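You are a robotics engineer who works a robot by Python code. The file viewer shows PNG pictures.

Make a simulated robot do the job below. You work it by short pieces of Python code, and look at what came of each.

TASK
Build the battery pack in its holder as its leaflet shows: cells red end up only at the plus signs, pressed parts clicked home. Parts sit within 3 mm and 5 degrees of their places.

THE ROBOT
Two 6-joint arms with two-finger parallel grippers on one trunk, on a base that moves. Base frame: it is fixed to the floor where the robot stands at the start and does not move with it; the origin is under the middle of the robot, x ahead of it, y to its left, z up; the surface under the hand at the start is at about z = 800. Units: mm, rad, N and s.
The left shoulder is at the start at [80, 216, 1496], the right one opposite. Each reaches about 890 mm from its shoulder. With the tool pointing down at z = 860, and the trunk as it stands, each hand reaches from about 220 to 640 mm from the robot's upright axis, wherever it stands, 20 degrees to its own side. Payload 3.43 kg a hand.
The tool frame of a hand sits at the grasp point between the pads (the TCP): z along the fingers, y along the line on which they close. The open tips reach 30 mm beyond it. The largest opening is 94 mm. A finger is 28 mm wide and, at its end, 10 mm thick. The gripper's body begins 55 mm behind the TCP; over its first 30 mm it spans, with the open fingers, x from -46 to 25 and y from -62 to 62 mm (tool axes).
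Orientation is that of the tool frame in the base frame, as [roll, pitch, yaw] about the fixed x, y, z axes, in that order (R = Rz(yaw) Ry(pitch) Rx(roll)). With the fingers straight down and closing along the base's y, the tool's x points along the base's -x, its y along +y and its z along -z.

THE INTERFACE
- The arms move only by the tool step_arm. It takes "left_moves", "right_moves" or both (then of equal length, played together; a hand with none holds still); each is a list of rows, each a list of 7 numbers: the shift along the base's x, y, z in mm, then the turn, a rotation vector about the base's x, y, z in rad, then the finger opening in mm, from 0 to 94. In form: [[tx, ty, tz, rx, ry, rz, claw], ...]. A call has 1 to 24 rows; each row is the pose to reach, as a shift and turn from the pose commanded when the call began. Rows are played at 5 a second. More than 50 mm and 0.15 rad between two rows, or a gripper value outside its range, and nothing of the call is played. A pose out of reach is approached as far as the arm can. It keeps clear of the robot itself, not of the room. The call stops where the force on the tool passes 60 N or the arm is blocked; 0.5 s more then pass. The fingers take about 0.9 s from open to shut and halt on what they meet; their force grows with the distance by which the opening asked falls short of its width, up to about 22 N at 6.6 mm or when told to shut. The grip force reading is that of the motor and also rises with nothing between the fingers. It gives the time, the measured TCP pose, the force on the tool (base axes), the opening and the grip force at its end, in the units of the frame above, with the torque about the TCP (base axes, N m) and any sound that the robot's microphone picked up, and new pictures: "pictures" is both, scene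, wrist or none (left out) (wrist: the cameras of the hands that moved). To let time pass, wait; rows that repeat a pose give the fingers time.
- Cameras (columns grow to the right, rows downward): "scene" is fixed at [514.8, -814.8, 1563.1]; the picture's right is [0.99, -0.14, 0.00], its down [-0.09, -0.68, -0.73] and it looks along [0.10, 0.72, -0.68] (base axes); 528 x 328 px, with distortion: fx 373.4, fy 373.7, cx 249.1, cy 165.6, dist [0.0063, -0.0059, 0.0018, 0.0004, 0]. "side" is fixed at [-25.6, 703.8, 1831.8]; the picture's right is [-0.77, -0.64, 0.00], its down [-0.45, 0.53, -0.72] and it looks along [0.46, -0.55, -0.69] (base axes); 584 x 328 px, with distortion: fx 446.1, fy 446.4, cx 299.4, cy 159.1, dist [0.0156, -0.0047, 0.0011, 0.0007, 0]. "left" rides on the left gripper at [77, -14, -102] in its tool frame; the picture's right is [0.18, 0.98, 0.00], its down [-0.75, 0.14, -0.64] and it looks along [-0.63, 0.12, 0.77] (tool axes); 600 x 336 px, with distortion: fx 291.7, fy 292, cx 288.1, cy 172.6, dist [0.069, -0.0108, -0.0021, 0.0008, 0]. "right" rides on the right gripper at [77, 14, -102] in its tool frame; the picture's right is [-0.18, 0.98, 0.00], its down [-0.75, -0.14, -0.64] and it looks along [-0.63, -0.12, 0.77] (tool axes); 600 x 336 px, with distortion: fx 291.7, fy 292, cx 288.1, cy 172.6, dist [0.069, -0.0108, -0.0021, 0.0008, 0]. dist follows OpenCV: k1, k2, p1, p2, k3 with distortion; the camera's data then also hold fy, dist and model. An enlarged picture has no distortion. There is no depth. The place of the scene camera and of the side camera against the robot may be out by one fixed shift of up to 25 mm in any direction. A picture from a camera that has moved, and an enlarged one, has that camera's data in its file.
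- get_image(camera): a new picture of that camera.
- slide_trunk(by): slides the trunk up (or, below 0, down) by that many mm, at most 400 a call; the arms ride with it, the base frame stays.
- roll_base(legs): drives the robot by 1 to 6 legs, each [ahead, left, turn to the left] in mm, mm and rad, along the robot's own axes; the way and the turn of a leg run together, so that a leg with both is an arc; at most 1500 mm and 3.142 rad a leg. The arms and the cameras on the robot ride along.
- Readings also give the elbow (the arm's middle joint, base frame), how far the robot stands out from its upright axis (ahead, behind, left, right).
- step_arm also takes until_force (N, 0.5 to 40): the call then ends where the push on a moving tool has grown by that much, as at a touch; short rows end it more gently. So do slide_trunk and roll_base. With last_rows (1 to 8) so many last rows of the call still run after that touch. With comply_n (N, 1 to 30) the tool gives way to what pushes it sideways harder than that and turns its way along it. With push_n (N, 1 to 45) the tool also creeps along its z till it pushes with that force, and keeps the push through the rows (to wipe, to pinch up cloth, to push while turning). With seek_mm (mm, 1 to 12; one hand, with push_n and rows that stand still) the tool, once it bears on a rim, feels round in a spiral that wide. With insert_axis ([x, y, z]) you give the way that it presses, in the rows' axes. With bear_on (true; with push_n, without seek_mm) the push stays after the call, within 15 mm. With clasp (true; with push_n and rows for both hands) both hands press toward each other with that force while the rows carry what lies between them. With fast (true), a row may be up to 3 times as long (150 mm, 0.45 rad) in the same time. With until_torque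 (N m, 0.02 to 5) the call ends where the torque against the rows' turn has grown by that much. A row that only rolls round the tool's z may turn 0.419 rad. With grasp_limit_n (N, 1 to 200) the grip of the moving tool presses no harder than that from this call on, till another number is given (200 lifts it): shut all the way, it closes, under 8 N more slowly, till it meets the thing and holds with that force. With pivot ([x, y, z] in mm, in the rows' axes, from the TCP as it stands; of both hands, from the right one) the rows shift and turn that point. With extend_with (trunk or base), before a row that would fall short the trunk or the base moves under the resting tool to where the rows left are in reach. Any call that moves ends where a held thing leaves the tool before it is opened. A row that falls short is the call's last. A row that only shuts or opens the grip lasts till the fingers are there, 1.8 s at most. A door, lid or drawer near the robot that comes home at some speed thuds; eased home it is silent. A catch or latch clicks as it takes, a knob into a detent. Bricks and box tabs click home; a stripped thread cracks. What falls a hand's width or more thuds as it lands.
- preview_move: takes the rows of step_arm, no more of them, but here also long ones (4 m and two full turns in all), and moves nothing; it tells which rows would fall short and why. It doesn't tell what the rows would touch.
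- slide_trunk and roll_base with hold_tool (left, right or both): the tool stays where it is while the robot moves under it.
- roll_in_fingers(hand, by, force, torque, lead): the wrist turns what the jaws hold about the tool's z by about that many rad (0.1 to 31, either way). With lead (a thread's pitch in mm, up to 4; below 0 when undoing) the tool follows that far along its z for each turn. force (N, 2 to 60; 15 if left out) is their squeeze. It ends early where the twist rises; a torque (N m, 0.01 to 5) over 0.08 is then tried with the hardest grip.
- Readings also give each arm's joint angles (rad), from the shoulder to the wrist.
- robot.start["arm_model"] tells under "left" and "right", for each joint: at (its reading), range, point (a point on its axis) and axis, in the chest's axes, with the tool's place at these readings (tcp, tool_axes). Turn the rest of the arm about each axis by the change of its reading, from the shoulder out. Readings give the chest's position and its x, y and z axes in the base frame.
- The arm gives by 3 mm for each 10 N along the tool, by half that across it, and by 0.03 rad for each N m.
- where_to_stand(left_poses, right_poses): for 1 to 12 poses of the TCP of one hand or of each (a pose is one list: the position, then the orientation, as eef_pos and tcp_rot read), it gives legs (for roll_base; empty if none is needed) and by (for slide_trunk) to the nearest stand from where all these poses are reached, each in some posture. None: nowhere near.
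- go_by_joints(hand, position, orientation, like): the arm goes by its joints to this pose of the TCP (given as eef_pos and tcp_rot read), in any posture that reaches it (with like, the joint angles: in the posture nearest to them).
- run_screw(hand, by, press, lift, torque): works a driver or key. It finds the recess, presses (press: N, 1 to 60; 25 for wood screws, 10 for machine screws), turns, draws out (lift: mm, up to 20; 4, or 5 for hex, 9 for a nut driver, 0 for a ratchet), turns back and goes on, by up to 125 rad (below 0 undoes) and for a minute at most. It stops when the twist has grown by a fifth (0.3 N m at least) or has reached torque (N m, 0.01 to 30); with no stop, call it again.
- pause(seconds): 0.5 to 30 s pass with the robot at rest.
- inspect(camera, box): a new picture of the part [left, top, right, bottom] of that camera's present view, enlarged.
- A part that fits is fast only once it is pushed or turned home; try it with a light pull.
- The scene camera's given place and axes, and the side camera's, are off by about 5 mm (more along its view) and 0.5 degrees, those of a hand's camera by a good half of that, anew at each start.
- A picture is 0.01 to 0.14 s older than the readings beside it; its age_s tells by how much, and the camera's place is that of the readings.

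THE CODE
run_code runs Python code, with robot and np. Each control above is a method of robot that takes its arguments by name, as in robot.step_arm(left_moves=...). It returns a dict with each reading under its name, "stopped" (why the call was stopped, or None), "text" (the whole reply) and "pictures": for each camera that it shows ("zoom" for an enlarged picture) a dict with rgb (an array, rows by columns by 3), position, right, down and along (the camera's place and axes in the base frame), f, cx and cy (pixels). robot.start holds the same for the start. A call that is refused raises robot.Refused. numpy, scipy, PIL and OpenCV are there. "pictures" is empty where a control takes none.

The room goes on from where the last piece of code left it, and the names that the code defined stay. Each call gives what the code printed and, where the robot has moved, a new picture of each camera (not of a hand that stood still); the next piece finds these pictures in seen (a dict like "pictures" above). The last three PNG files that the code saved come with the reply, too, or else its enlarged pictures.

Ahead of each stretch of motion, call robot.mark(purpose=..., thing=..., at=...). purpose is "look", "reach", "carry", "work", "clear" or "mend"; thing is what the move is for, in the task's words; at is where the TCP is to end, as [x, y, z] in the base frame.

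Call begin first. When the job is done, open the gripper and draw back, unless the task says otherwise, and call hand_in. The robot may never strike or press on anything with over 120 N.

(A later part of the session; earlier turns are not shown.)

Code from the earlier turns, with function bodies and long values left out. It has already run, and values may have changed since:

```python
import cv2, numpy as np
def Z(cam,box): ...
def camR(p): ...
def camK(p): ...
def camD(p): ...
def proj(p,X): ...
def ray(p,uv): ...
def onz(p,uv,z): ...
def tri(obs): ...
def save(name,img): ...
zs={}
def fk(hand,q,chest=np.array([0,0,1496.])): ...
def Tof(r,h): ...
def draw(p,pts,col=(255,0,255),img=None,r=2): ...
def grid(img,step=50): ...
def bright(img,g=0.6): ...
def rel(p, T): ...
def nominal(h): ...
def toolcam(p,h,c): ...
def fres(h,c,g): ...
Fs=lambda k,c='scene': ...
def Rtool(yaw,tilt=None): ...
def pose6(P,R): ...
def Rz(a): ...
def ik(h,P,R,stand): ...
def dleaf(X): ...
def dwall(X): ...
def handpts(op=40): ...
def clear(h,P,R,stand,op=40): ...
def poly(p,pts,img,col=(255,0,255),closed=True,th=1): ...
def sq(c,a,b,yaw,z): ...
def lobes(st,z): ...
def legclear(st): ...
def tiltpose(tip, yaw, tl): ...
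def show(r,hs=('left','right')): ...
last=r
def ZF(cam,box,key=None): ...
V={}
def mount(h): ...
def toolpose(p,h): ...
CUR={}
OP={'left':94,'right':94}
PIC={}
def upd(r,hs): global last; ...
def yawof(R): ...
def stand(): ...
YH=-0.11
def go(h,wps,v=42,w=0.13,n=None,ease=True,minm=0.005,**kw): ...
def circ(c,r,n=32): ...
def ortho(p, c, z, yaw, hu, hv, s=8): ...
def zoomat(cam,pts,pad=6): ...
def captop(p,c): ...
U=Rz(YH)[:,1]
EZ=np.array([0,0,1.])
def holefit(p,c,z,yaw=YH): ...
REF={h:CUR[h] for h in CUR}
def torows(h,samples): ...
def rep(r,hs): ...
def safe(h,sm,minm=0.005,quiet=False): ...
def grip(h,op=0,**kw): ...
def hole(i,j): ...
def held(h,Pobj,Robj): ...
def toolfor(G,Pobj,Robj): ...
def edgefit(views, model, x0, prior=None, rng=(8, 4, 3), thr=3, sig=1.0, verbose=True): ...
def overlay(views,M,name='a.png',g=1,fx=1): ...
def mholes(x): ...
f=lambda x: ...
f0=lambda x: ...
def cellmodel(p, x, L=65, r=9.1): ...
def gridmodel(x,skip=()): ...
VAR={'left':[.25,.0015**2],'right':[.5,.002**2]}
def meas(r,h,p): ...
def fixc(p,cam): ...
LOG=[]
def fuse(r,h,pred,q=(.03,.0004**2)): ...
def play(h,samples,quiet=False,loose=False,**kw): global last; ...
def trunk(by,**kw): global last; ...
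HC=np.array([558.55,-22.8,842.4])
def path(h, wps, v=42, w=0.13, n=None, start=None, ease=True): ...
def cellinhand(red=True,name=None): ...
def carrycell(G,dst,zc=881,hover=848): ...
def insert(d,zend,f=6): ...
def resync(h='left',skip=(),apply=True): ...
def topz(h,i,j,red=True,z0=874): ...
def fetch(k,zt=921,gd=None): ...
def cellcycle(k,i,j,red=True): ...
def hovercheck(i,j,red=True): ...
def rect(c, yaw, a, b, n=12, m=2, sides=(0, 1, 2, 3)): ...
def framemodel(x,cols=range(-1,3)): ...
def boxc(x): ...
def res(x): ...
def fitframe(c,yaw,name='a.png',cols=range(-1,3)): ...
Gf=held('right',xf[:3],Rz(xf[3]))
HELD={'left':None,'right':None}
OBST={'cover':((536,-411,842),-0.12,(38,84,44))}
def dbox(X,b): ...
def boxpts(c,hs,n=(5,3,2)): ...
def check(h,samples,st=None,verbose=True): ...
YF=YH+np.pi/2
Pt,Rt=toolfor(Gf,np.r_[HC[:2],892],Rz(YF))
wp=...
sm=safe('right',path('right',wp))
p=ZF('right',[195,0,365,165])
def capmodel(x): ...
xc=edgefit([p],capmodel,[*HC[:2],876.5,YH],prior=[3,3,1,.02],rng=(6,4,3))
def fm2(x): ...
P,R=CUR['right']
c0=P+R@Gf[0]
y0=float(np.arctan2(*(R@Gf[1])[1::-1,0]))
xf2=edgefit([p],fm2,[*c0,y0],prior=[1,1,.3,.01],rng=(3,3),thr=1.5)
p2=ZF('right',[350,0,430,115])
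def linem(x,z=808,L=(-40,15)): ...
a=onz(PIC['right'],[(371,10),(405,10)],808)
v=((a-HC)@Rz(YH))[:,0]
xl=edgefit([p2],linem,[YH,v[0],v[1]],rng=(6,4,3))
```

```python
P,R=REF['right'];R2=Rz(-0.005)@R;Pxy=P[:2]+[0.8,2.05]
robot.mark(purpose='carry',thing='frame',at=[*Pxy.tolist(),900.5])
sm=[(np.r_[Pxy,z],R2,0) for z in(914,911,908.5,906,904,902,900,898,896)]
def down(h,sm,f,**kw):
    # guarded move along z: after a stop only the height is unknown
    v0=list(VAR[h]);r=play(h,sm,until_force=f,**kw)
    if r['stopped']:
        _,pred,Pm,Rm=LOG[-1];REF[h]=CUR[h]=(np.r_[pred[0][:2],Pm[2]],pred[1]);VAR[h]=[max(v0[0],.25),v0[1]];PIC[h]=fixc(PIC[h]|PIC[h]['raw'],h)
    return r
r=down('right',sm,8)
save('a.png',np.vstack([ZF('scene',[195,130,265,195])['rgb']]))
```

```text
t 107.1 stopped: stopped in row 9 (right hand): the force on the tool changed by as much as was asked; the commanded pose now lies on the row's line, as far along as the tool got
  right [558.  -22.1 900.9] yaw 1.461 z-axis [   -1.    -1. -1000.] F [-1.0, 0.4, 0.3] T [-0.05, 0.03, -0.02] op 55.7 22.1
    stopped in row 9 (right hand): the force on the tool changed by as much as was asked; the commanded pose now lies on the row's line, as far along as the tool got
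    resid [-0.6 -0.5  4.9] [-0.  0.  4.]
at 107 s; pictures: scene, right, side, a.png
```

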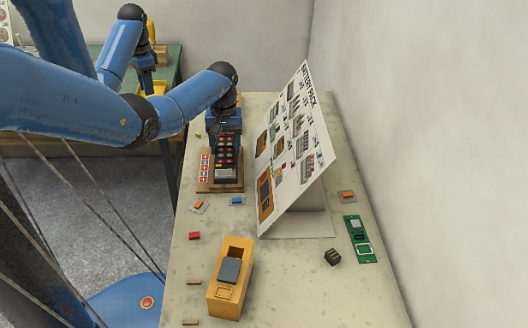

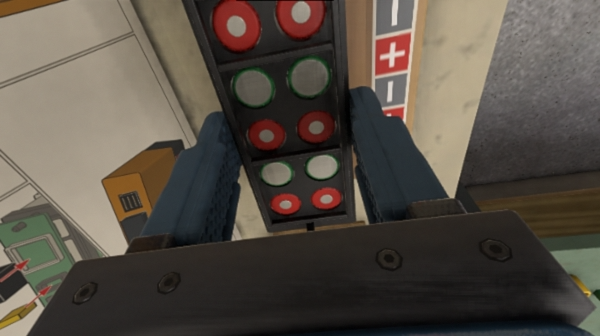

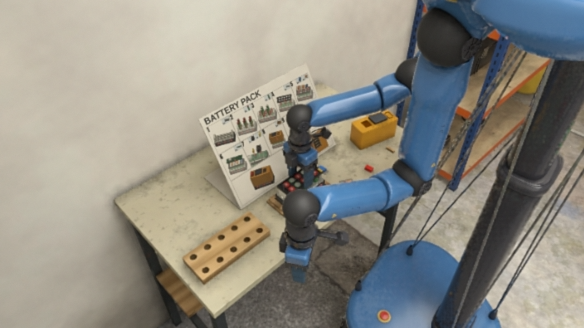

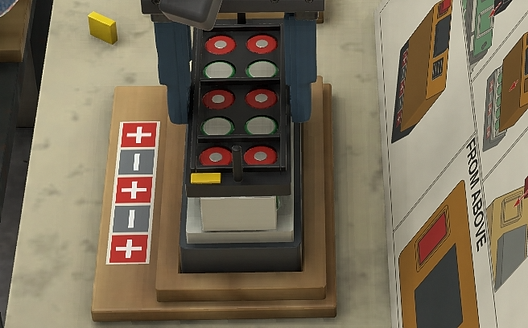

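```python
print(last['text'])
robot.mark(purpose='work',thing='frame',at=REF['right'][0].tolist())
P,R=REF['right'];sm=[(P-EZ*z,R,0) for z in(2,4,6,8,10)]
r=down('right',sm,20)
a=ZF('scene',[205,155,253,185]);b=ZF('right',[195,0,365,240]);save('a.png',bright(a['rgb'],.7));save('b.png',cv2.resize(bright(b['rgb'],.7),None,fx=1.6,fy=1.6))
```

```text
time_s: 107.1
left_eef_pos: [335.3, 246.3, 950.7]
left_tcp_rot: [3.139, -0.002, -2.695]
left_ft_force: [-0.8, 0.1, -0.9]
left_ft_torque: [-0.02, 0.0, 0.01]
left_opening: 27.7
left_gripper_force: 0.0
left_joint angles: [1.25, -0.086, 0.0, 2.021, -0.003, -1.936, -0.805]
left_elbow: [238.2, -48.8, 1077.6]
right_eef_pos: [556.9, -21.9, 900.8]
right_tcp_rot: [3.141, -0.001, -1.68]
right_ft_force: [-1.0, 0.4, 0.3]
right_ft_torque: [-0.05, 0.03, -0.02]
right_opening: 55.7
right_gripper_force: 22.1
right_joint angles: [-0.963, 0.667, 0.0, 0.789, 0.0, -1.459, -0.496]
right_elbow: [381.5, -276.7, 1179.1]
right joints allow a turn about the tool's z of: [3.491, -2.443]
trunk travel left (down, up): [-773.0, 67.0]
robot x, y, heading: [155.7, -270.8, 0.002]
stands out: [455.0, 399.0, 570.0, 383.0]
chest position: [156.0, -272.0, 1440.7]
chest axes: [[1.0, 0.0018, 0.0], [-0.0018, 1.0, -0.0001], [0.0, 0.0001, 1.0]]
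stopped in row 9 (right hand): the force on the tool changed by as much as was asked; the commanded pose now lies on the row's line, as far along as the tool got
t 108.9 stopped: stopped in row 5 (right hand): the force on the tool changed by as much as was asked; the commanded pose now lies on the row's line, as far along as the tool got
  right [559.1 -20.7 901.1] yaw 1.461 z-axis [   -0.    -1. -1000.] F [0.3, -0.5, 2.4] T [-0.02, 0.03, -0.01] op 55.7 22.0
    stopped in row 5 (right hand): the force on the tool changed by as much as was asked; the commanded pose now lies on the row's line, as far along as the tool got
    resid [ 0.6  0.9 10.1] [-1. -1.  4.]
at 109 s; pictures: scene, side, a.png, b.png
```

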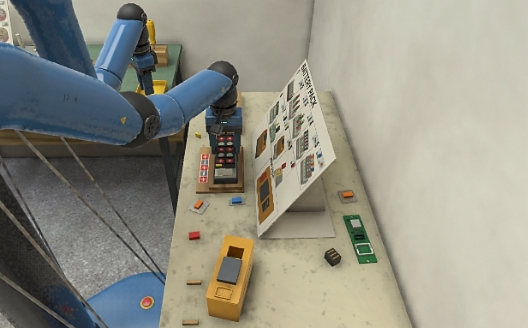

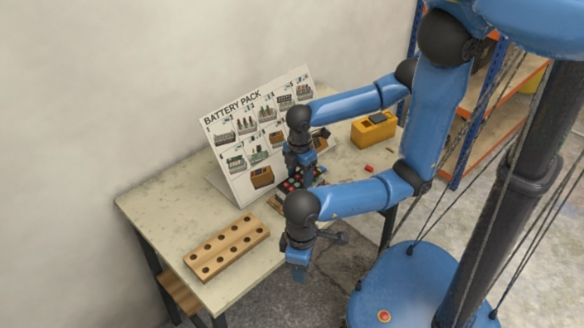

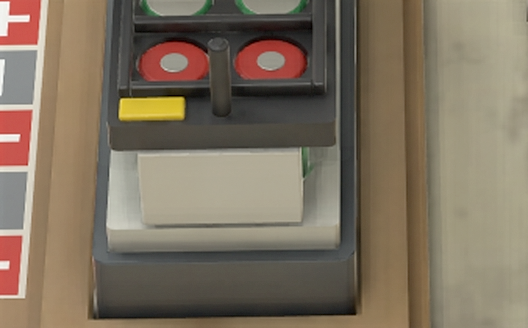

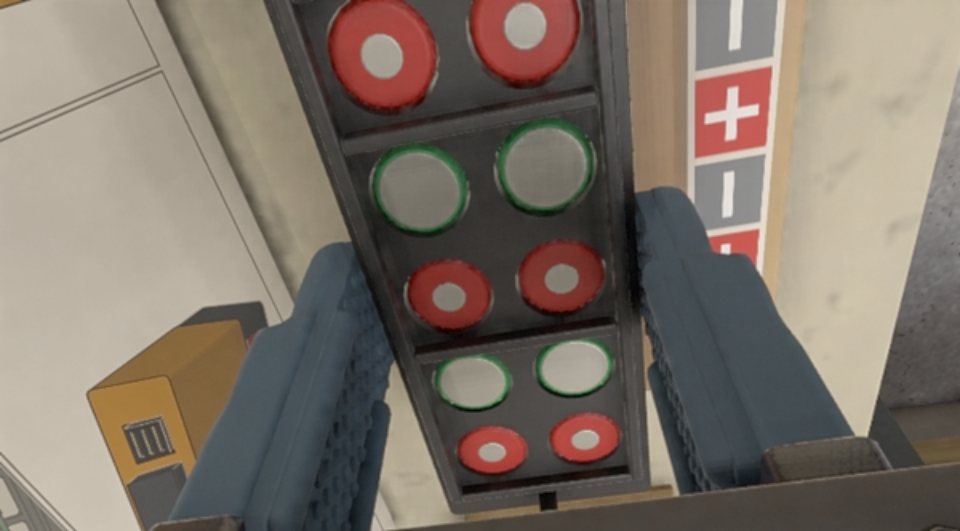

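```python
HELD['right']=None
# re-anchor the right hand's estimate on the frame, which now sits on the cells
P,R=REF['right'];print('frame top by right hand',P+R@Gf[0],yawof(R)-np.pi/2)
FT=P+R@Gf[0];FT[2]=876.3;YR=-0.115;Ur=Rz(YR)[:,1];Vr=Rz(YR)[:,0]
# blue strip from the left hand's earlier picture
q=PIC['left'];sb=fixc(zs['small'],'scene')
pl=onz(sb,[(303,58),(398,51),(402,83),(306,91)],800.5);print(pl,pl.mean(0))
pl=onz(sb,[(111,46),(191,78),(141,143),(60,110)],800.5);print(pl,pl.mean(0))
BL=np.array([575.5,-153,800])
robot.mark(purpose='reach',thing='blue strip',at=[575.5,-153,833])
OP['right']=68
sm=[(P,R,68)]+path('right',[(P+EZ*18,R,68,18),(P+EZ*26-Ur*45,None,50,36),((566,-128,918),None,40,36),((575,-152,890),None,36,28),(BL+EZ*72,Rtool(np.pi/2-.09),36,16)])
r=play('right',safe('right',sm))
```

```text
frame top by right hand [558.92 -20.93 876.37] -0.11314727044147133
[[ 552.65 -148.82  800.5 ]
 [ 596.44 -150.5   800.5 ]
 [ 595.77 -170.04  800.5 ]
 [ 552.07 -168.85  800.5 ]] [ 574.23 -159.55  800.5 ]
[[ 465.49 -129.37  800.5 ]
 [ 500.92 -153.96  800.5 ]
 [ 476.68 -189.05  800.5 ]
 [ 441.46 -164.96  800.5 ]] [ 471.14 -159.33  800.5 ]
rows 9 joint margin 0.303@4 leaf 43@8 wall 319 {'cover': 156}
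t 111.5 stopped: None
  right [ 575.4 -153.1  871.3] yaw 1.480 z-axis [   -1.    -0. -1000.] F [0.5, 0.2, 0.5] T [-0.02, 0.02, -0.01] op 35.8 0.0
    resid [-0.3 -0.4 -2.3] [-1.  6. -3.]
at 111 s; pictures: scene, right, side
```

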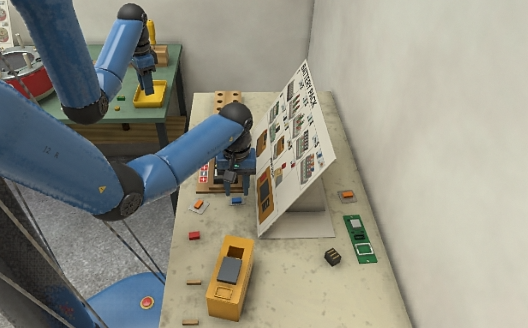

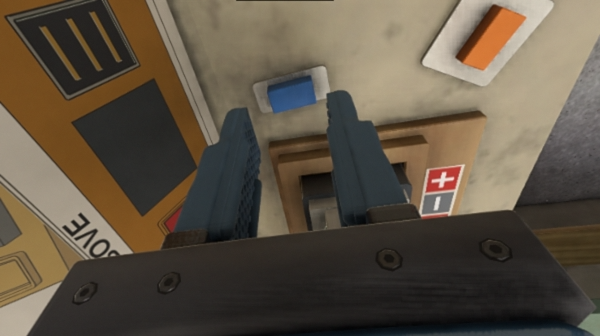

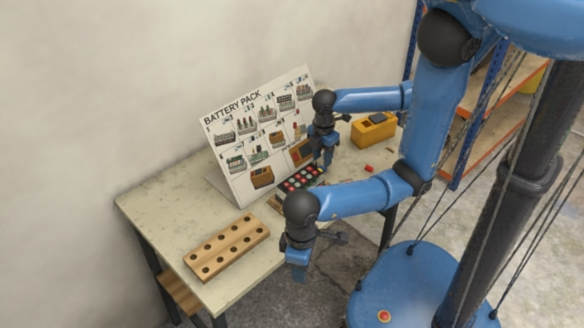

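```python
V['Rbl']=ZF('right',[240,55,345,120]);V['Ro1']=ZF('right',[410,0,565,95])
def stripmodel(x,p,pl=True):
    # x: cx,cy,z plate top,yaw, plate a,b, handle a,b,h
    c=np.array(x[:3]);out=[(e,0) for e in rect(c,x[3],x[4],x[5],14,3)] if pl else []
    R=Rz(x[3]);cam=R.T@(p['position']-c);vis=[cam[0]>x[6],cam[1]>x[7],cam[0]<-x[6],cam[1]<-x[7]]
    out+=[(e,0) for i,e in enumerate(rect(c+EZ*x[8],x[3],x[6],x[7],12,1.5))]
    out+=[(e,0) for i,e in enumerate(rect(c,x[3],x[6],x[7],12,1.5)) if vis[i]]
    return out
print(onz(V['Rbl'],[(300,165)],805))
save('a.png',np.vstack([grid(bright(V['Rbl']['rgb'],.8)),grid(bright(V['Ro1']['rgb'],.8))]))
```

```text
[[ 573.26 -155.6   805.  ]]
at 111 s; pictures: a.png
```

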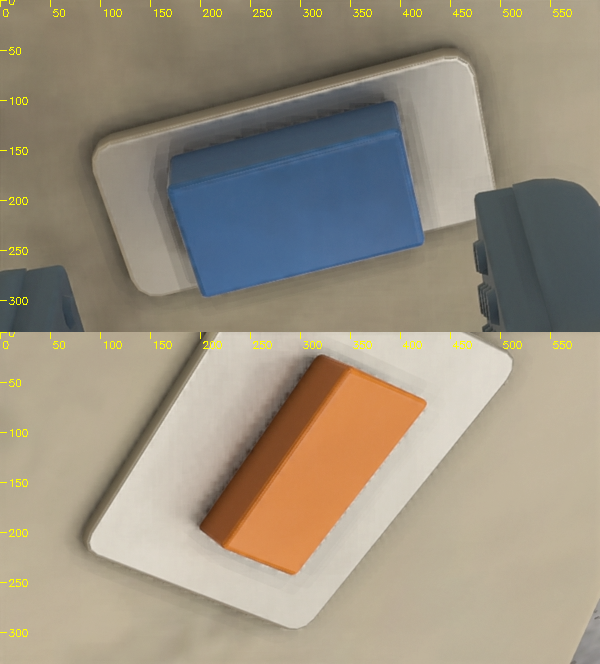

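```python
print(onz(V['Rbl'],[(168,187),(398,129),(424,244),(203,297)],810),onz(V['Rbl'],[(88,150),(468,53),(497,213),(140,300)],800.5))
print(onz(V['Ro1'],[(353,36),(427,70),(295,243),(224,215)],810),onz(V['Ro1'],[(84,215),(303,301),(517,33)],800.5))
h=onz(V['Rbl'],[(168,187),(398,129),(424,244),(203,297)],810);c=h.mean(0);e=h[0]-h[1];yw=np.arctan2(e[1],e[0])
xb=edgefit([V['Rbl']],lambda x:stripmodel(x,V['Rbl']),[c[0],c[1],800.3,yw,21.5,9.5,13,6,9.5],prior=[2,2,.2,.05,2,2,2,2,2],rng=(8,4,3))
h=onz(V['Ro1'],[(353,36),(427,70),(295,243),(224,215)],810);c=h.mean(0);e=h[3]-h[0];yw=np.arctan2(e[1],e[0])
xo=edgefit([V['Ro1']],lambda x:stripmodel(x,V['Ro1']),[c[0],c[1],800.3,yw,21.5,21.5,xb[6],xb[7],xb[8]],prior=[2,2,.2,.05,2,2,2,2,2],rng=(8,4,3))
overlay([V['Rbl'],V['Ro1']],[(a,b,[0]) for a,b in stripmodel(xb,V['Rbl'])]+[(a,b,[1]) for a,b in stripmodel(xo,V['Ro1'])],'a.png',g=.8,fx=1.5)
```

```text
[[ 587.12 -159.27  810.  ]
 [ 561.77 -158.76  810.  ]
 [ 561.95 -145.09  810.  ]
 [ 587.51 -145.59  810.  ]] [[ 596.23 -161.96  800.5 ]
 [ 552.86 -160.95  800.5 ]
 [ 553.26 -141.73  800.5 ]
 [ 596.81 -142.47  800.5 ]]
[[ 470.8  -166.25  810.  ]
 [ 460.32 -158.89  810.  ]
 [ 474.73 -137.85  810.  ]
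 [ 485.52 -145.37  810.  ]] [[ 502.54 -146.64  800.5 ]
 [ 467.12 -121.51  800.5 ]
 [ 442.98 -156.67  800.5 ]]
fit [574.842, -151.555, 800.303, -0.017, 21.964, 9.556, 12.952, 6.812, 8.599] n 115 med 0.34
fit [472.557, -151.783, 800.303, 0.96, 21.689, 21.639, 12.989, 6.732, 8.959] n 110 med 0.17
at 111 s; pictures: a.png
```

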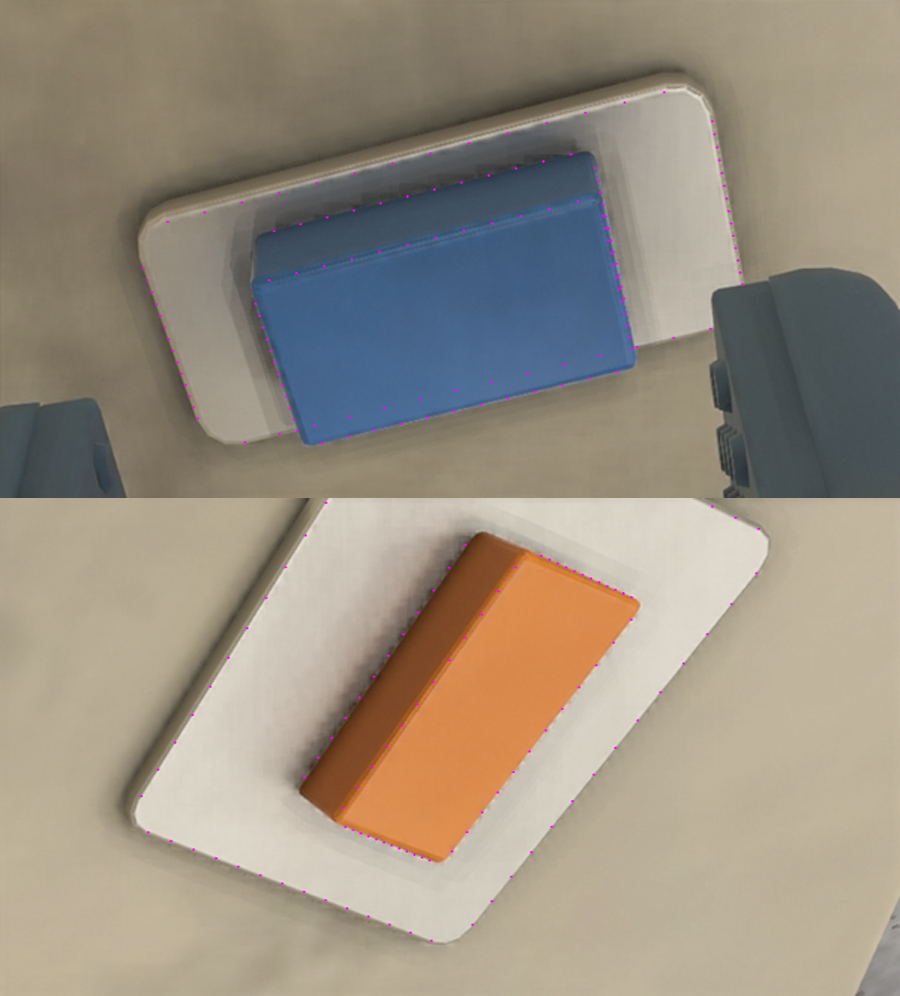

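```python
def pick(h,P,R,op,v=14,close=0,**kw):
    sm=path(h,[(np.r_[P[:2],max(P[2]+14,REF[h][0][2]-22)] if REF[h][0][2]>P[2]+20 else P+EZ*3,R,op,20),(P,R,op,v)]);sm.append((P,R,close))
    return play(h,safe(h,sm),**kw)
robot.mark(purpose='reach',thing='blue strip',at=[574.8,-151.6,833.5])
r=pick('right',np.r_[xb[:2],833.5],Rtool(np.pi/2+xb[3]),36)
p=ZF('right',[230,60,350,150])
def stripfit(p,x0,prior=(2,2,.3,.05,.01,.01,.01,.01,.01),name='a.png'):
    def m(x):
        c=np.array(x[:3]);R=Rz(x[3]);cam=R.T@(p['position']-c);s=3 if cam[1]<0 else 1
        return [(e,0) for e in rect(c,x[3],x[4],x[5],20,3,(s,))+rect(c+EZ*x[8],x[3],x[6],x[7],14,2.5,(1,3))+rect(c,x[3],x[6],x[7],14,2.5,(s,))]
    x=edgefit([p],m,x0,prior=prior,rng=(6,4,3));overlay([p],m(x),name,g=.7,fx=1.5);return x
xb2=stripfit(p,xb)
```

```text
rows 5 joint margin 0.467@0 leaf 26@3 wall 318 {'cover': 148}
t 113.2 stopped: None
  right [ 574.8 -151.8  833.4] yaw 1.554 z-axis [    0.    -1. -1000.] F [-1.0, -0.1, 1.0] T [0.02, -0.03, -0.01] op 25.0 21.7
    resid [-0.2 -0.7 -0.5] [-3. -2.  1.]
fit [574.845, -151.438, 799.203, -0.023, 21.964, 9.557, 12.952, 6.808, 8.6] n 52 med 0.26
at 113 s; pictures: scene, right, side, a.png
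```

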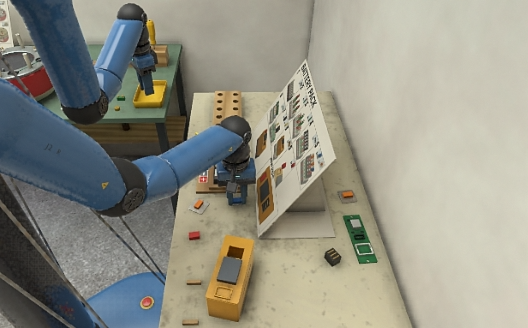

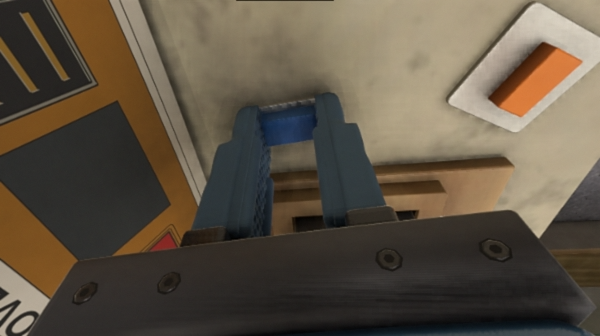

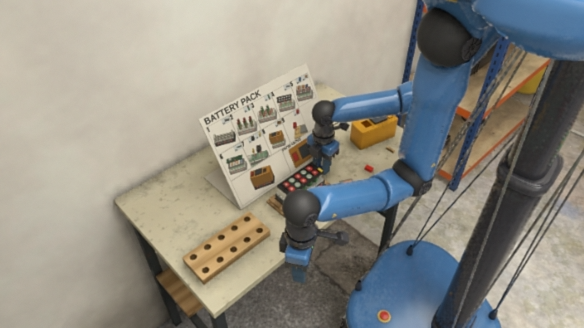

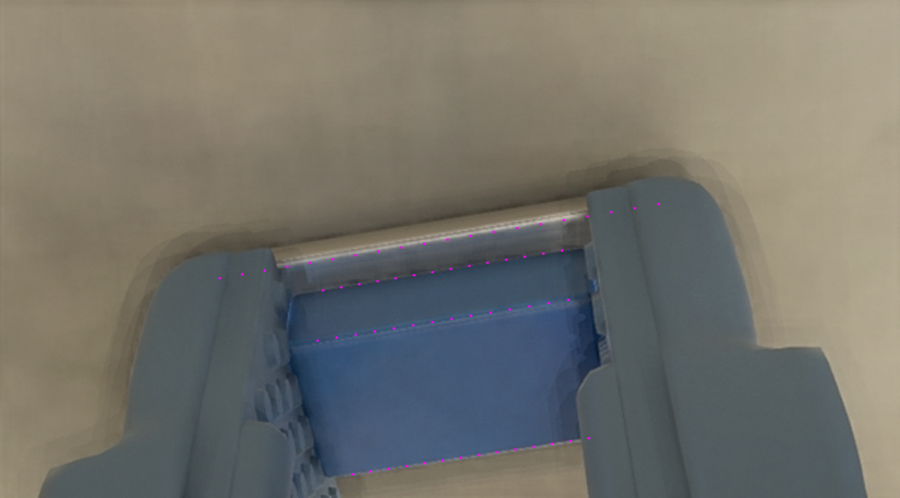

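```python
Gs=held('right',np.r_[xb2[0],-151.8,798.0],Rz(xb2[3]));print(Gs[0])
def bay(u,z): return np.r_[(FT+Ur*u)[:2],z]
P,R=REF['right'];Pt,Rt=toolfor(Gs,bay(-48,884),Rz(YR))
robot.mark(purpose='carry',thing='blue strip',at=(Pt-EZ*8).tolist())
wp=[(P+EZ*40,R,0,28),(np.r_[570,-138,930],None,0,38),(np.r_[(Pt-Ur*28)[:2],944],Rt,0,32),(np.r_[(Pt-Ur*2)[:2],941],Rt,0,20),(np.r_[Pt[:2],930],Rt,0,14),(Pt,Rt,0,12)]
sm=safe('right',path('right',wp));print(np.array([s[0] for s in sm]));r=play('right',sm)
V['Rp1']=ZF('right',[180,0,400,240]);save('a.png',cv2.resize(bright(V['Rp1']['rgb'],.6),None,fx=2,fy=2))
```

```text
[ 0.02 -0.04 35.36]
rows 9 joint margin 0.240@4 leaf 36@0 wall 318 {'cover': 149}
[[ 574.79 -151.76  848.73]
 [ 574.76 -151.68  876.47]
 [ 572.44 -144.79  915.11]
 [ 565.5  -129.69  935.6 ]
 [ 550.89 -101.15  943.71]
 [ 551.83  -78.59  942.98]
 [ 553.28  -69.28  937.18]
 [ 553.36  -68.56  924.14]
 [ 553.36  -68.56  919.36]]
t 115.4 stopped: None
  right [553.4 -68.5 919.2] yaw 1.462 z-axis [    1.    -1. -1000.] F [-0.2, -0.7, -1.0] T [-0.02, 0.04, -0.01] op 25.0 21.9
    resid [ 0.1  0.1 -0.6] [-1. -1.  0.]
at 115 s; pictures: scene, right, side, a.png
```

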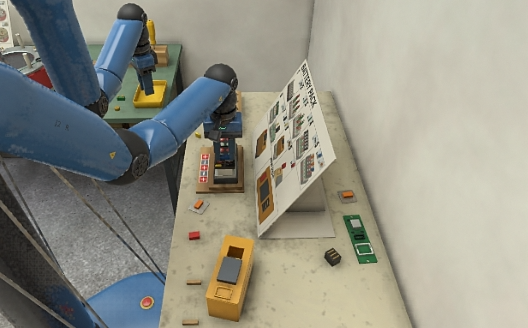

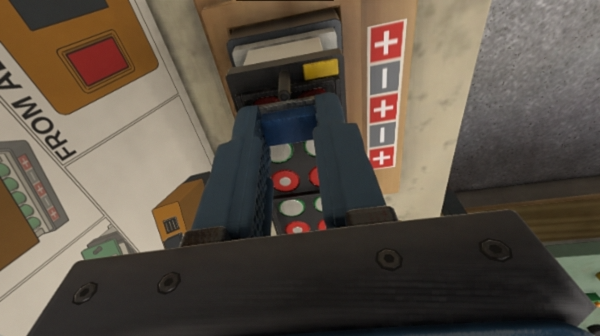

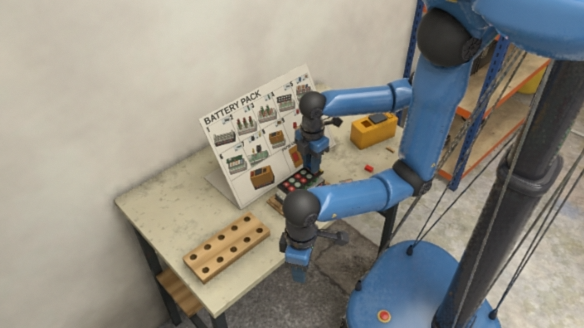

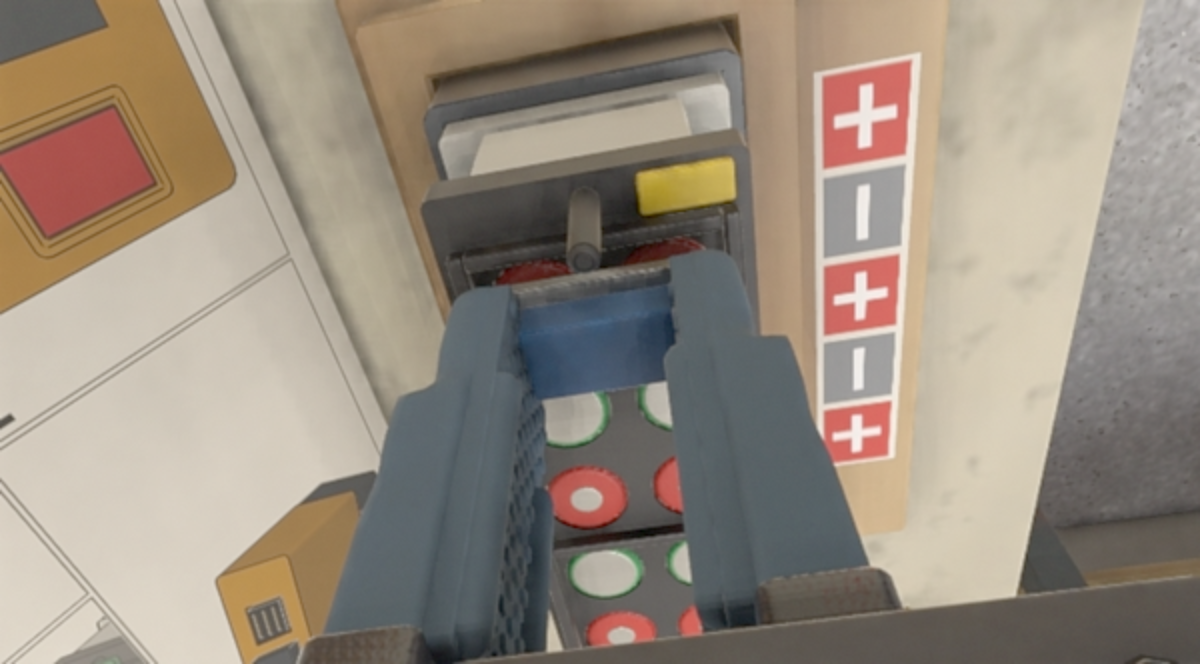

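```python
def stickermodel(x):
    c=np.array(x[:3]);out=[]
    for i in range(-2,3): out+=[(e,0) for e in rect(c+Rz(x[3])@[0,24*i,0],x[3],x[4],x[5],6,1.5)]
    return out
ps=ZF('right',[355,12,420,178])
xs=edgefit([ps],stickermodel,[*(FT+Vr*-64)[:2],808,YR,10.1,11],prior=[3,3,3,.02,1,1],rng=(6,4,3))
pf=ZF('right',[215,45,355,240])
def fmod(x):
    c=np.array(x[:3]);R=Rz(x[3]);out=[(e,0) for e in rect(c,x[3],x[4],x[5],24,3,(3,))]
    t=np.linspace(-69,-50,8)[:,None]
    for s in(-1,1): out.append((c+R@[s*x[4],0,0]+t*R[:,1],0))
    out+=[(circ(c+R@[12,0,.1],3.4,16),0),(circ(c+R@[12,24,.1],7.55,20),0),(circ(c+R@[12,48,.1],3.4,16),0)]
    return out
xf3=edgefit([pf],fmod,[*FT,YR,28.5,70.8],prior=[2,2,.5,.005,.5,.3],rng=(4,3,3),thr=1.5)
overlay([ps,pf],[(a,b,[0]) for a,b in stickermodel(xs)]+[(a,b,[1]) for a,b in fmod(xf3)],'a.png',g=.6,fx=1.8)
print(xf3[:3]-FT,(xs[:3]-xf3[:3])@Rz(YR))
xb3=stripfit(ZF('right',[230,60,350,150]),[*(CUR['right'][0]+CUR['right'][1]@Gs[0]+EZ*2),YR,*xb[4:]],prior=(.01,2,.05,.05,.01,.01,.01,.01,.01),name='b.png')
print('strip - bay',(xb3[:3]-xf3[:3])@Rz(YR))
```

```text
fit [494.745, -14.819, 807.592, -0.117, 10.074, 10.856] n 122 med 0.23
fit [558.373, -22.527, 876.419, -0.117, 27.935, 69.2] n 82 med 0.28
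[-0.55 -1.6   0.12] [-64.09   0.36 -68.83]
fit [553.439, -68.652, 885.86, -0.114, 21.964, 9.555, 12.952, 6.812, 8.599] n 46 med 0.34
strip - bay [  0.39 -46.39   9.44]
at 115 s; pictures: a.png, b.png
```

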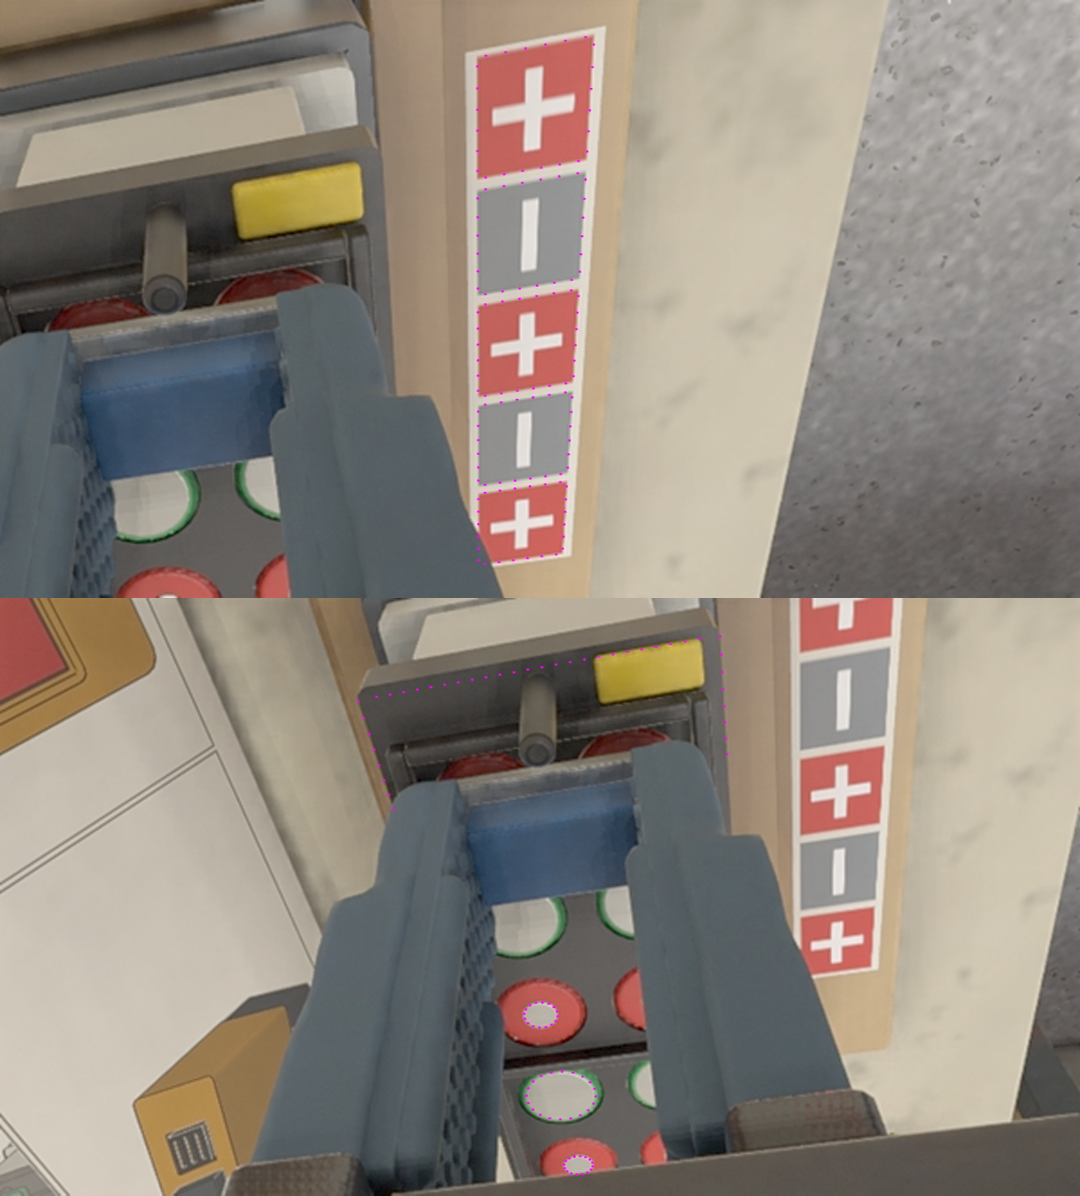

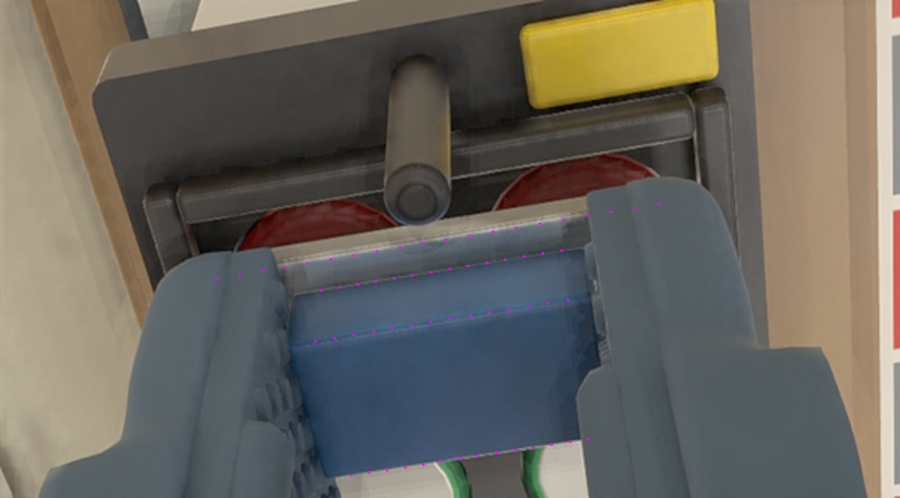

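```python
FT=np.array([558.4,-22.45,876.4]);YR=-0.116;Ur=Rz(YR)[:,1];Vr=Rz(YR)[:,0];ST=xs.copy()
P,R=REF['right'];Pxy=(P-Ur*1.5-Vr*.35)[:2]
r=down('right',[(np.r_[Pxy,z],Rz(-.002)@R,0) for z in(917.5,915,913,911.2)],4)
save('a.png',cv2.resize(bright(ZF('right',[215,45,355,190])['rgb'],.6),None,fx=1.6,fy=1.6))
```

```text
t 116.7 stopped: None
  right [552.7 -69.9 911.6] yaw 1.460 z-axis [    1.    -1. -1000.] F [-1.9, -1.5, 2.8] T [-0.02, 0.01, 0.02] op 25.0 22.5
    resid [-0.7  0.5  1.7] [ 0. -1.  3.]
at 117 s; pictures: scene, right, side, a.png
```

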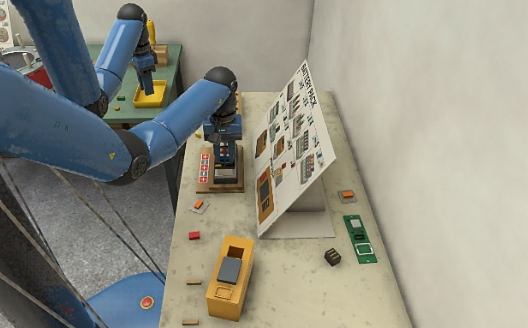

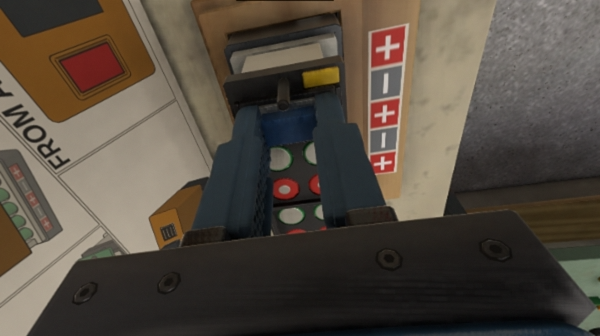

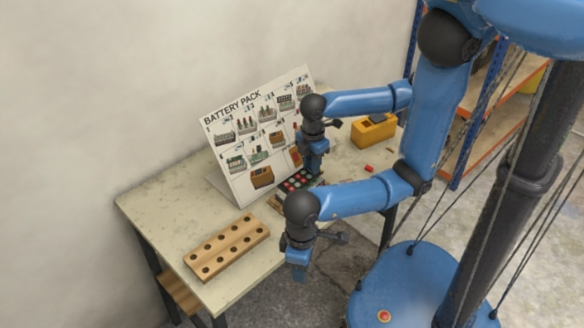

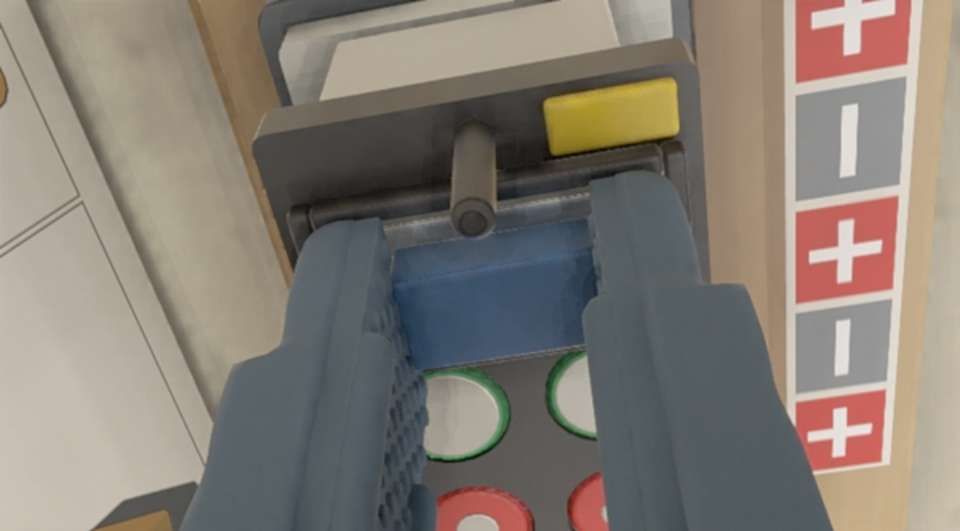

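```python
P,R=REF['right'];O1=np.r_[xo[:2],833.5];R1=Rtool(np.pi/2+xo[3])
robot.mark(purpose='reach',thing='orange strip',at=O1.tolist())
OP['right']=32
sm=[(P,R,32)]+path('right',[(P+EZ*22,R,32,18),(np.r_[P[0]-22,P[1]-18,940],Rtool(1.7),34,30),((485,-138,915),Rtool(2.35),36),(O1+EZ*32,R1,36,30)])
print(np.array([s[0] for s in sm]));r=play('right',safe('right',sm))
p=ZF('right',[225,30,355,150])
xo2=edgefit([p],lambda x:stripmodel(x,p),[*xo[:2],800,*xo[3:]],prior=[2,2,.1,.05,.2,.2,.2,.2,.2],rng=(8,4,3));overlay([p],stripmodel(xo2,p),'a.png',g=.8,fx=1.5)
```

```text
[[ 552.7   -69.87  911.59]
 [ 552.7   -69.87  925.71]
 [ 550.91  -71.26  935.77]
 [ 537.29  -82.15  939.47]
 [ 525.65  -92.73  939.75]
 [ 515.93 -102.8   937.74]
 [ 506.75 -113.    933.82]
 [ 498.1  -122.99  928.08]
 [ 489.95 -132.42  920.62]
 [ 482.32 -140.96  909.65]
 [ 475.45 -148.57  880.81]
 [ 472.56 -151.78  865.5 ]]
rows 12 joint margin 0.216@6 leaf 92@0 wall 351 {'cover': 130}
t 120.1 stopped: None
  right [ 472.6 -151.8  865.4] yaw 2.532 z-axis [   -1.    -0. -1000.] F [0.6, -0.1, 0.9] T [0.01, 0.0, -0.01] op 36.2 0.1
    resid [ 0.1 -0.  -0.3] [-2.  4.  4.]
fit [471.591, -152.123, 800.004, 0.955, 22.759, 21.816, 14.017, 6.848, 8.957] n 95 med 0.33
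at 120 s; pictures: scene, right, side, a.png
```

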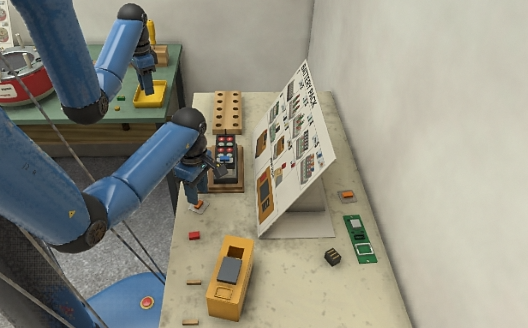

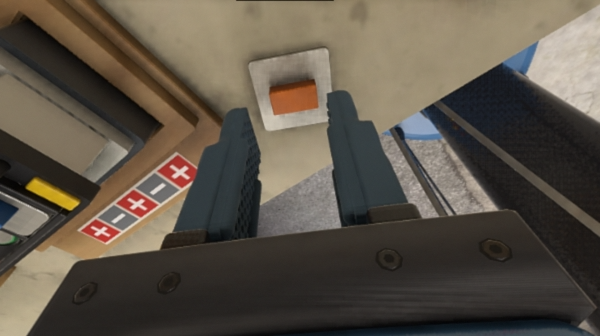

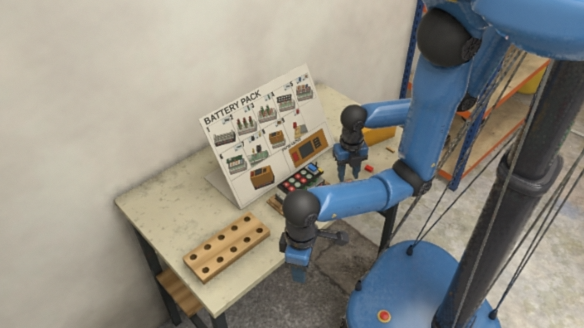

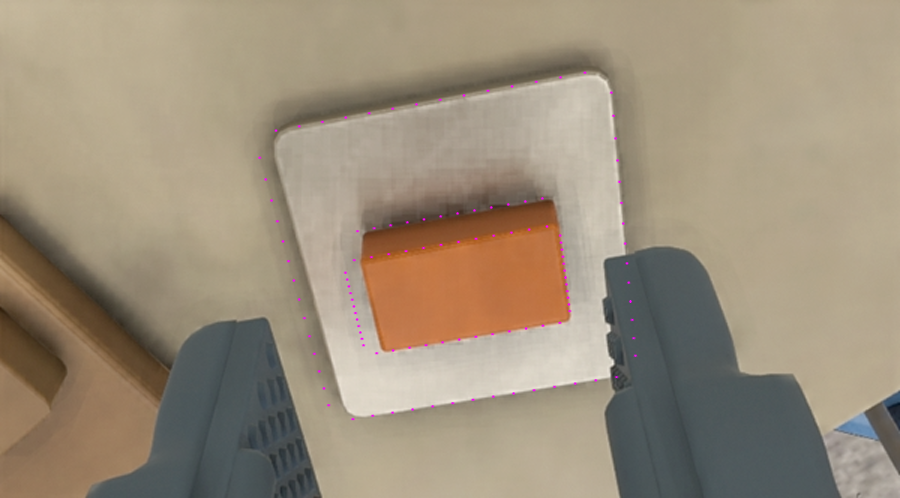

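```python
e=Rz(xo[3])[:,0]
xo2=edgefit([p],lambda x:stripmodel(x,p),[*(xo2[:2]-1.05*e[:2]),800,*xo[3:]],prior=[2,2,1,.05,.01,.01,.01,.01,.01],rng=(6,4,3));overlay([p],stripmodel(xo2,p),'a.png',g=.8,fx=1.5)
r=pick('right',np.r_[xo2[:2],833.5],Rtool(np.pi/2+xo2[3]),36)
assert 22<r['right_opening']<28
p=ZF('right',[230,40,350,150]);xo3=stripfit(p,xo2,prior=(.3,.3,.3,.05,.01,.01,.01,.01,.01),name='b.png')
Gs=held('right',np.r_[xo3[:2],xo3[2]-1.8],Rz(xo3[3]));print(Gs[0])
```

```text
fit [470.964, -153.005, 800.211, 0.959, 21.689, 21.64, 12.987, 6.732, 8.959] n 117 med 0.26
rows 4 joint margin 0.412@0 leaf 124@2 wall 379 {'cover': 125}
t 121.7 stopped: None
  right [ 471.1 -153.   833.3] yaw 2.531 z-axis [   -1.    -0. -1000.] F [0.5, 0.5, -0.2] T [0.02, 0.03, 0.04] op 25.0 22.2
    resid [ 0.5 -0.1 -0.8] [-3.  4.  5.]
fit [470.925, -152.977, 801.248, 0.94, 21.689, 21.64, 12.987, 6.733, 8.959] n 63 med 0.9
[-0.14  0.01 33.89]
at 122 s; pictures: scene, right, side, a.png, b.png
```

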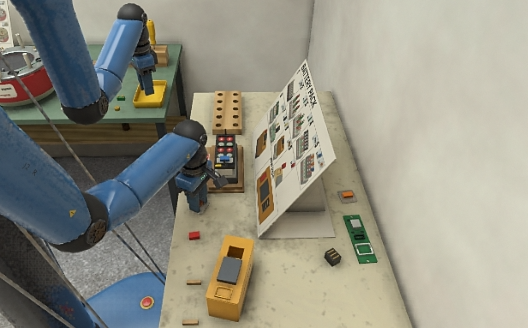

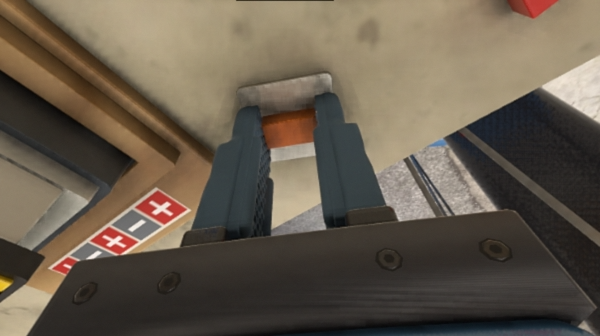

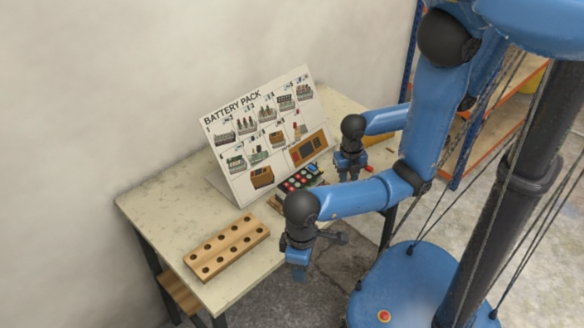

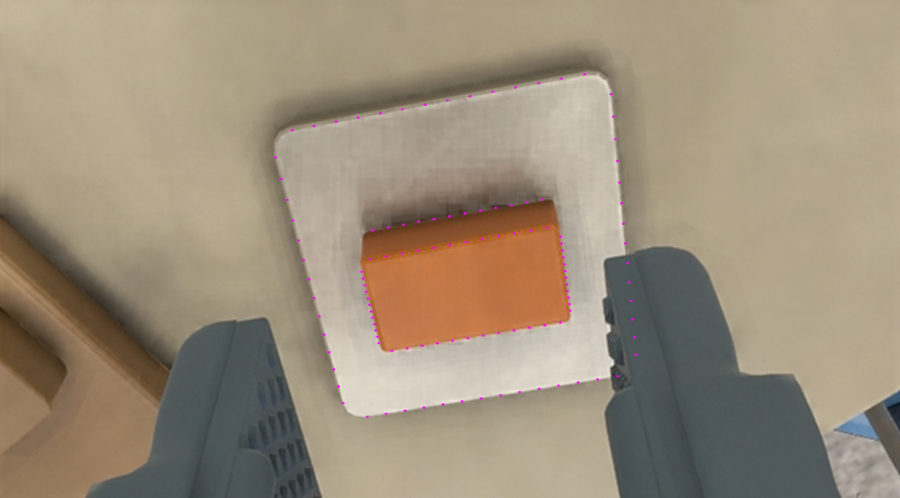

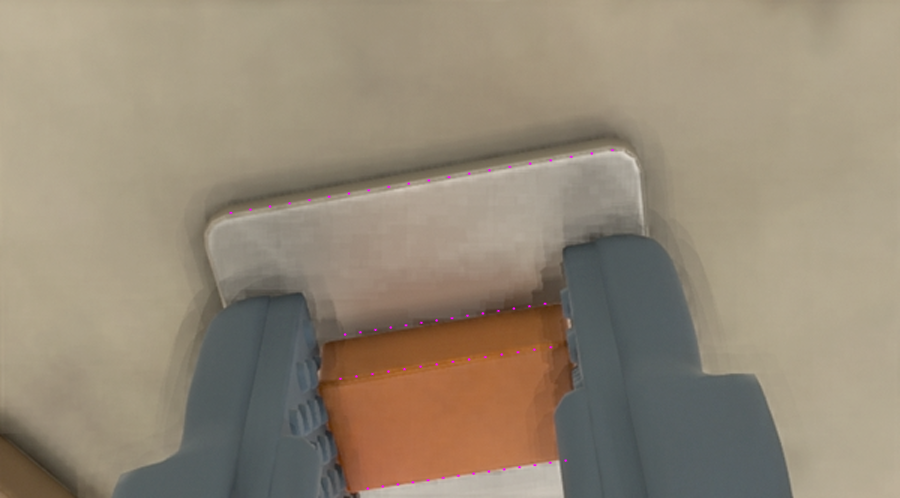

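```python
xo3=stripfit(p,[*(xo3[:2]+0.7*Rz(xo3[3])[:2,1]),800.2,.959,*xo[4:]],prior=(2,2,.02,.05,.01,.01,.01,.01,.01),name='b.png')
Gs=held('right',np.r_[xo3[:2],798.3],Rz(xo3[3]));Gs[0][1]=0;print(Gs[0])
P,R=REF['right'];Pt,Rt=toolfor(Gs,bay(-12,884),Rz(YR))
robot.mark(purpose='carry',thing='orange strip',at=(Pt-EZ*8).tolist())
wp=[(P+EZ*40,R,0,28),((478,-130,920),Rtool(2.25),0),((505,-70,936),Rtool(1.8),0),(np.r_[(Pt-Vr*6)[:2],933],Rt,0,28),(Pt,Rt,0,12)]
sm=safe('right',path('right',wp));print(np.array([s[0] for s in sm]));r=play('right',sm)
def loc(h='right',apply=True,name=None,sq=range(-2,3)):
    # place the hand against the jig's sticker
    pts=np.array([ST[:3]+Ur*a+Vr*b for a in(-62,62) for b in(-12,12)]);p=zoomat(h,pts,5)
    f=lambda x:[m for i,m in enumerate(stickermodel(x)) if i//4-2 in sq]
    x=edgefit([p],f,ST,prior=[3,3,1.5,.01,.02,.02],rng=(8,5,3));off=x[:3]-ST[:3];print('sticker off',off,round(x[3]-ST[3],4))
    if name: overlay([p],f(x),name)
    return off,x[3]-ST[3]
off,dy=loc(name='a.png')
P,R=CUR['right'];xo4=stripfit(ZF('right',[230,40,350,150]),[*(P+R@Gs[0]+EZ*1.9),YR,*xo[4:]],prior=(.05,2,.02,.05,.01,.01,.01,.01,.01),name='b.png')
print('strip - frame',(xo4[:3]-FT-off)@Rz(YR),xo4[3]-YR-dy)
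```

```text
fit [470.359, -152.564, 800.2, 0.959, 21.689, 21.64, 12.989, 6.732, 8.959] n 55 med 0.46
[-0.84  0.   35.04]
rows 12 joint margin 0.218@4 leaf 98@11 wall 350 {'cover': 126}
Traceback (most recent call last):
  File "code65", line 7, in <module>
    sm=safe('right',path('right',wp));print(np.array([s[0] for s in sm]));r=play('right',sm)
  File "code27", line 25, in safe
    if 'every row is in reach' not in pv['text']: raise RuntimeError(pv['text'])
                                                  ^^^^^^^^^^^^^^^^^^^^^^^^^^^^^^
RuntimeError: right hand would fall short: row 7 (row 7: the arm would meet the robot's body; short by 17.0 mm and 0.105 rad; another posture of the arm reaches the last pose; with extend_with the robot looks for a place from which the rows are in reach)
at 122 s; pictures: scene, side, b.png
```

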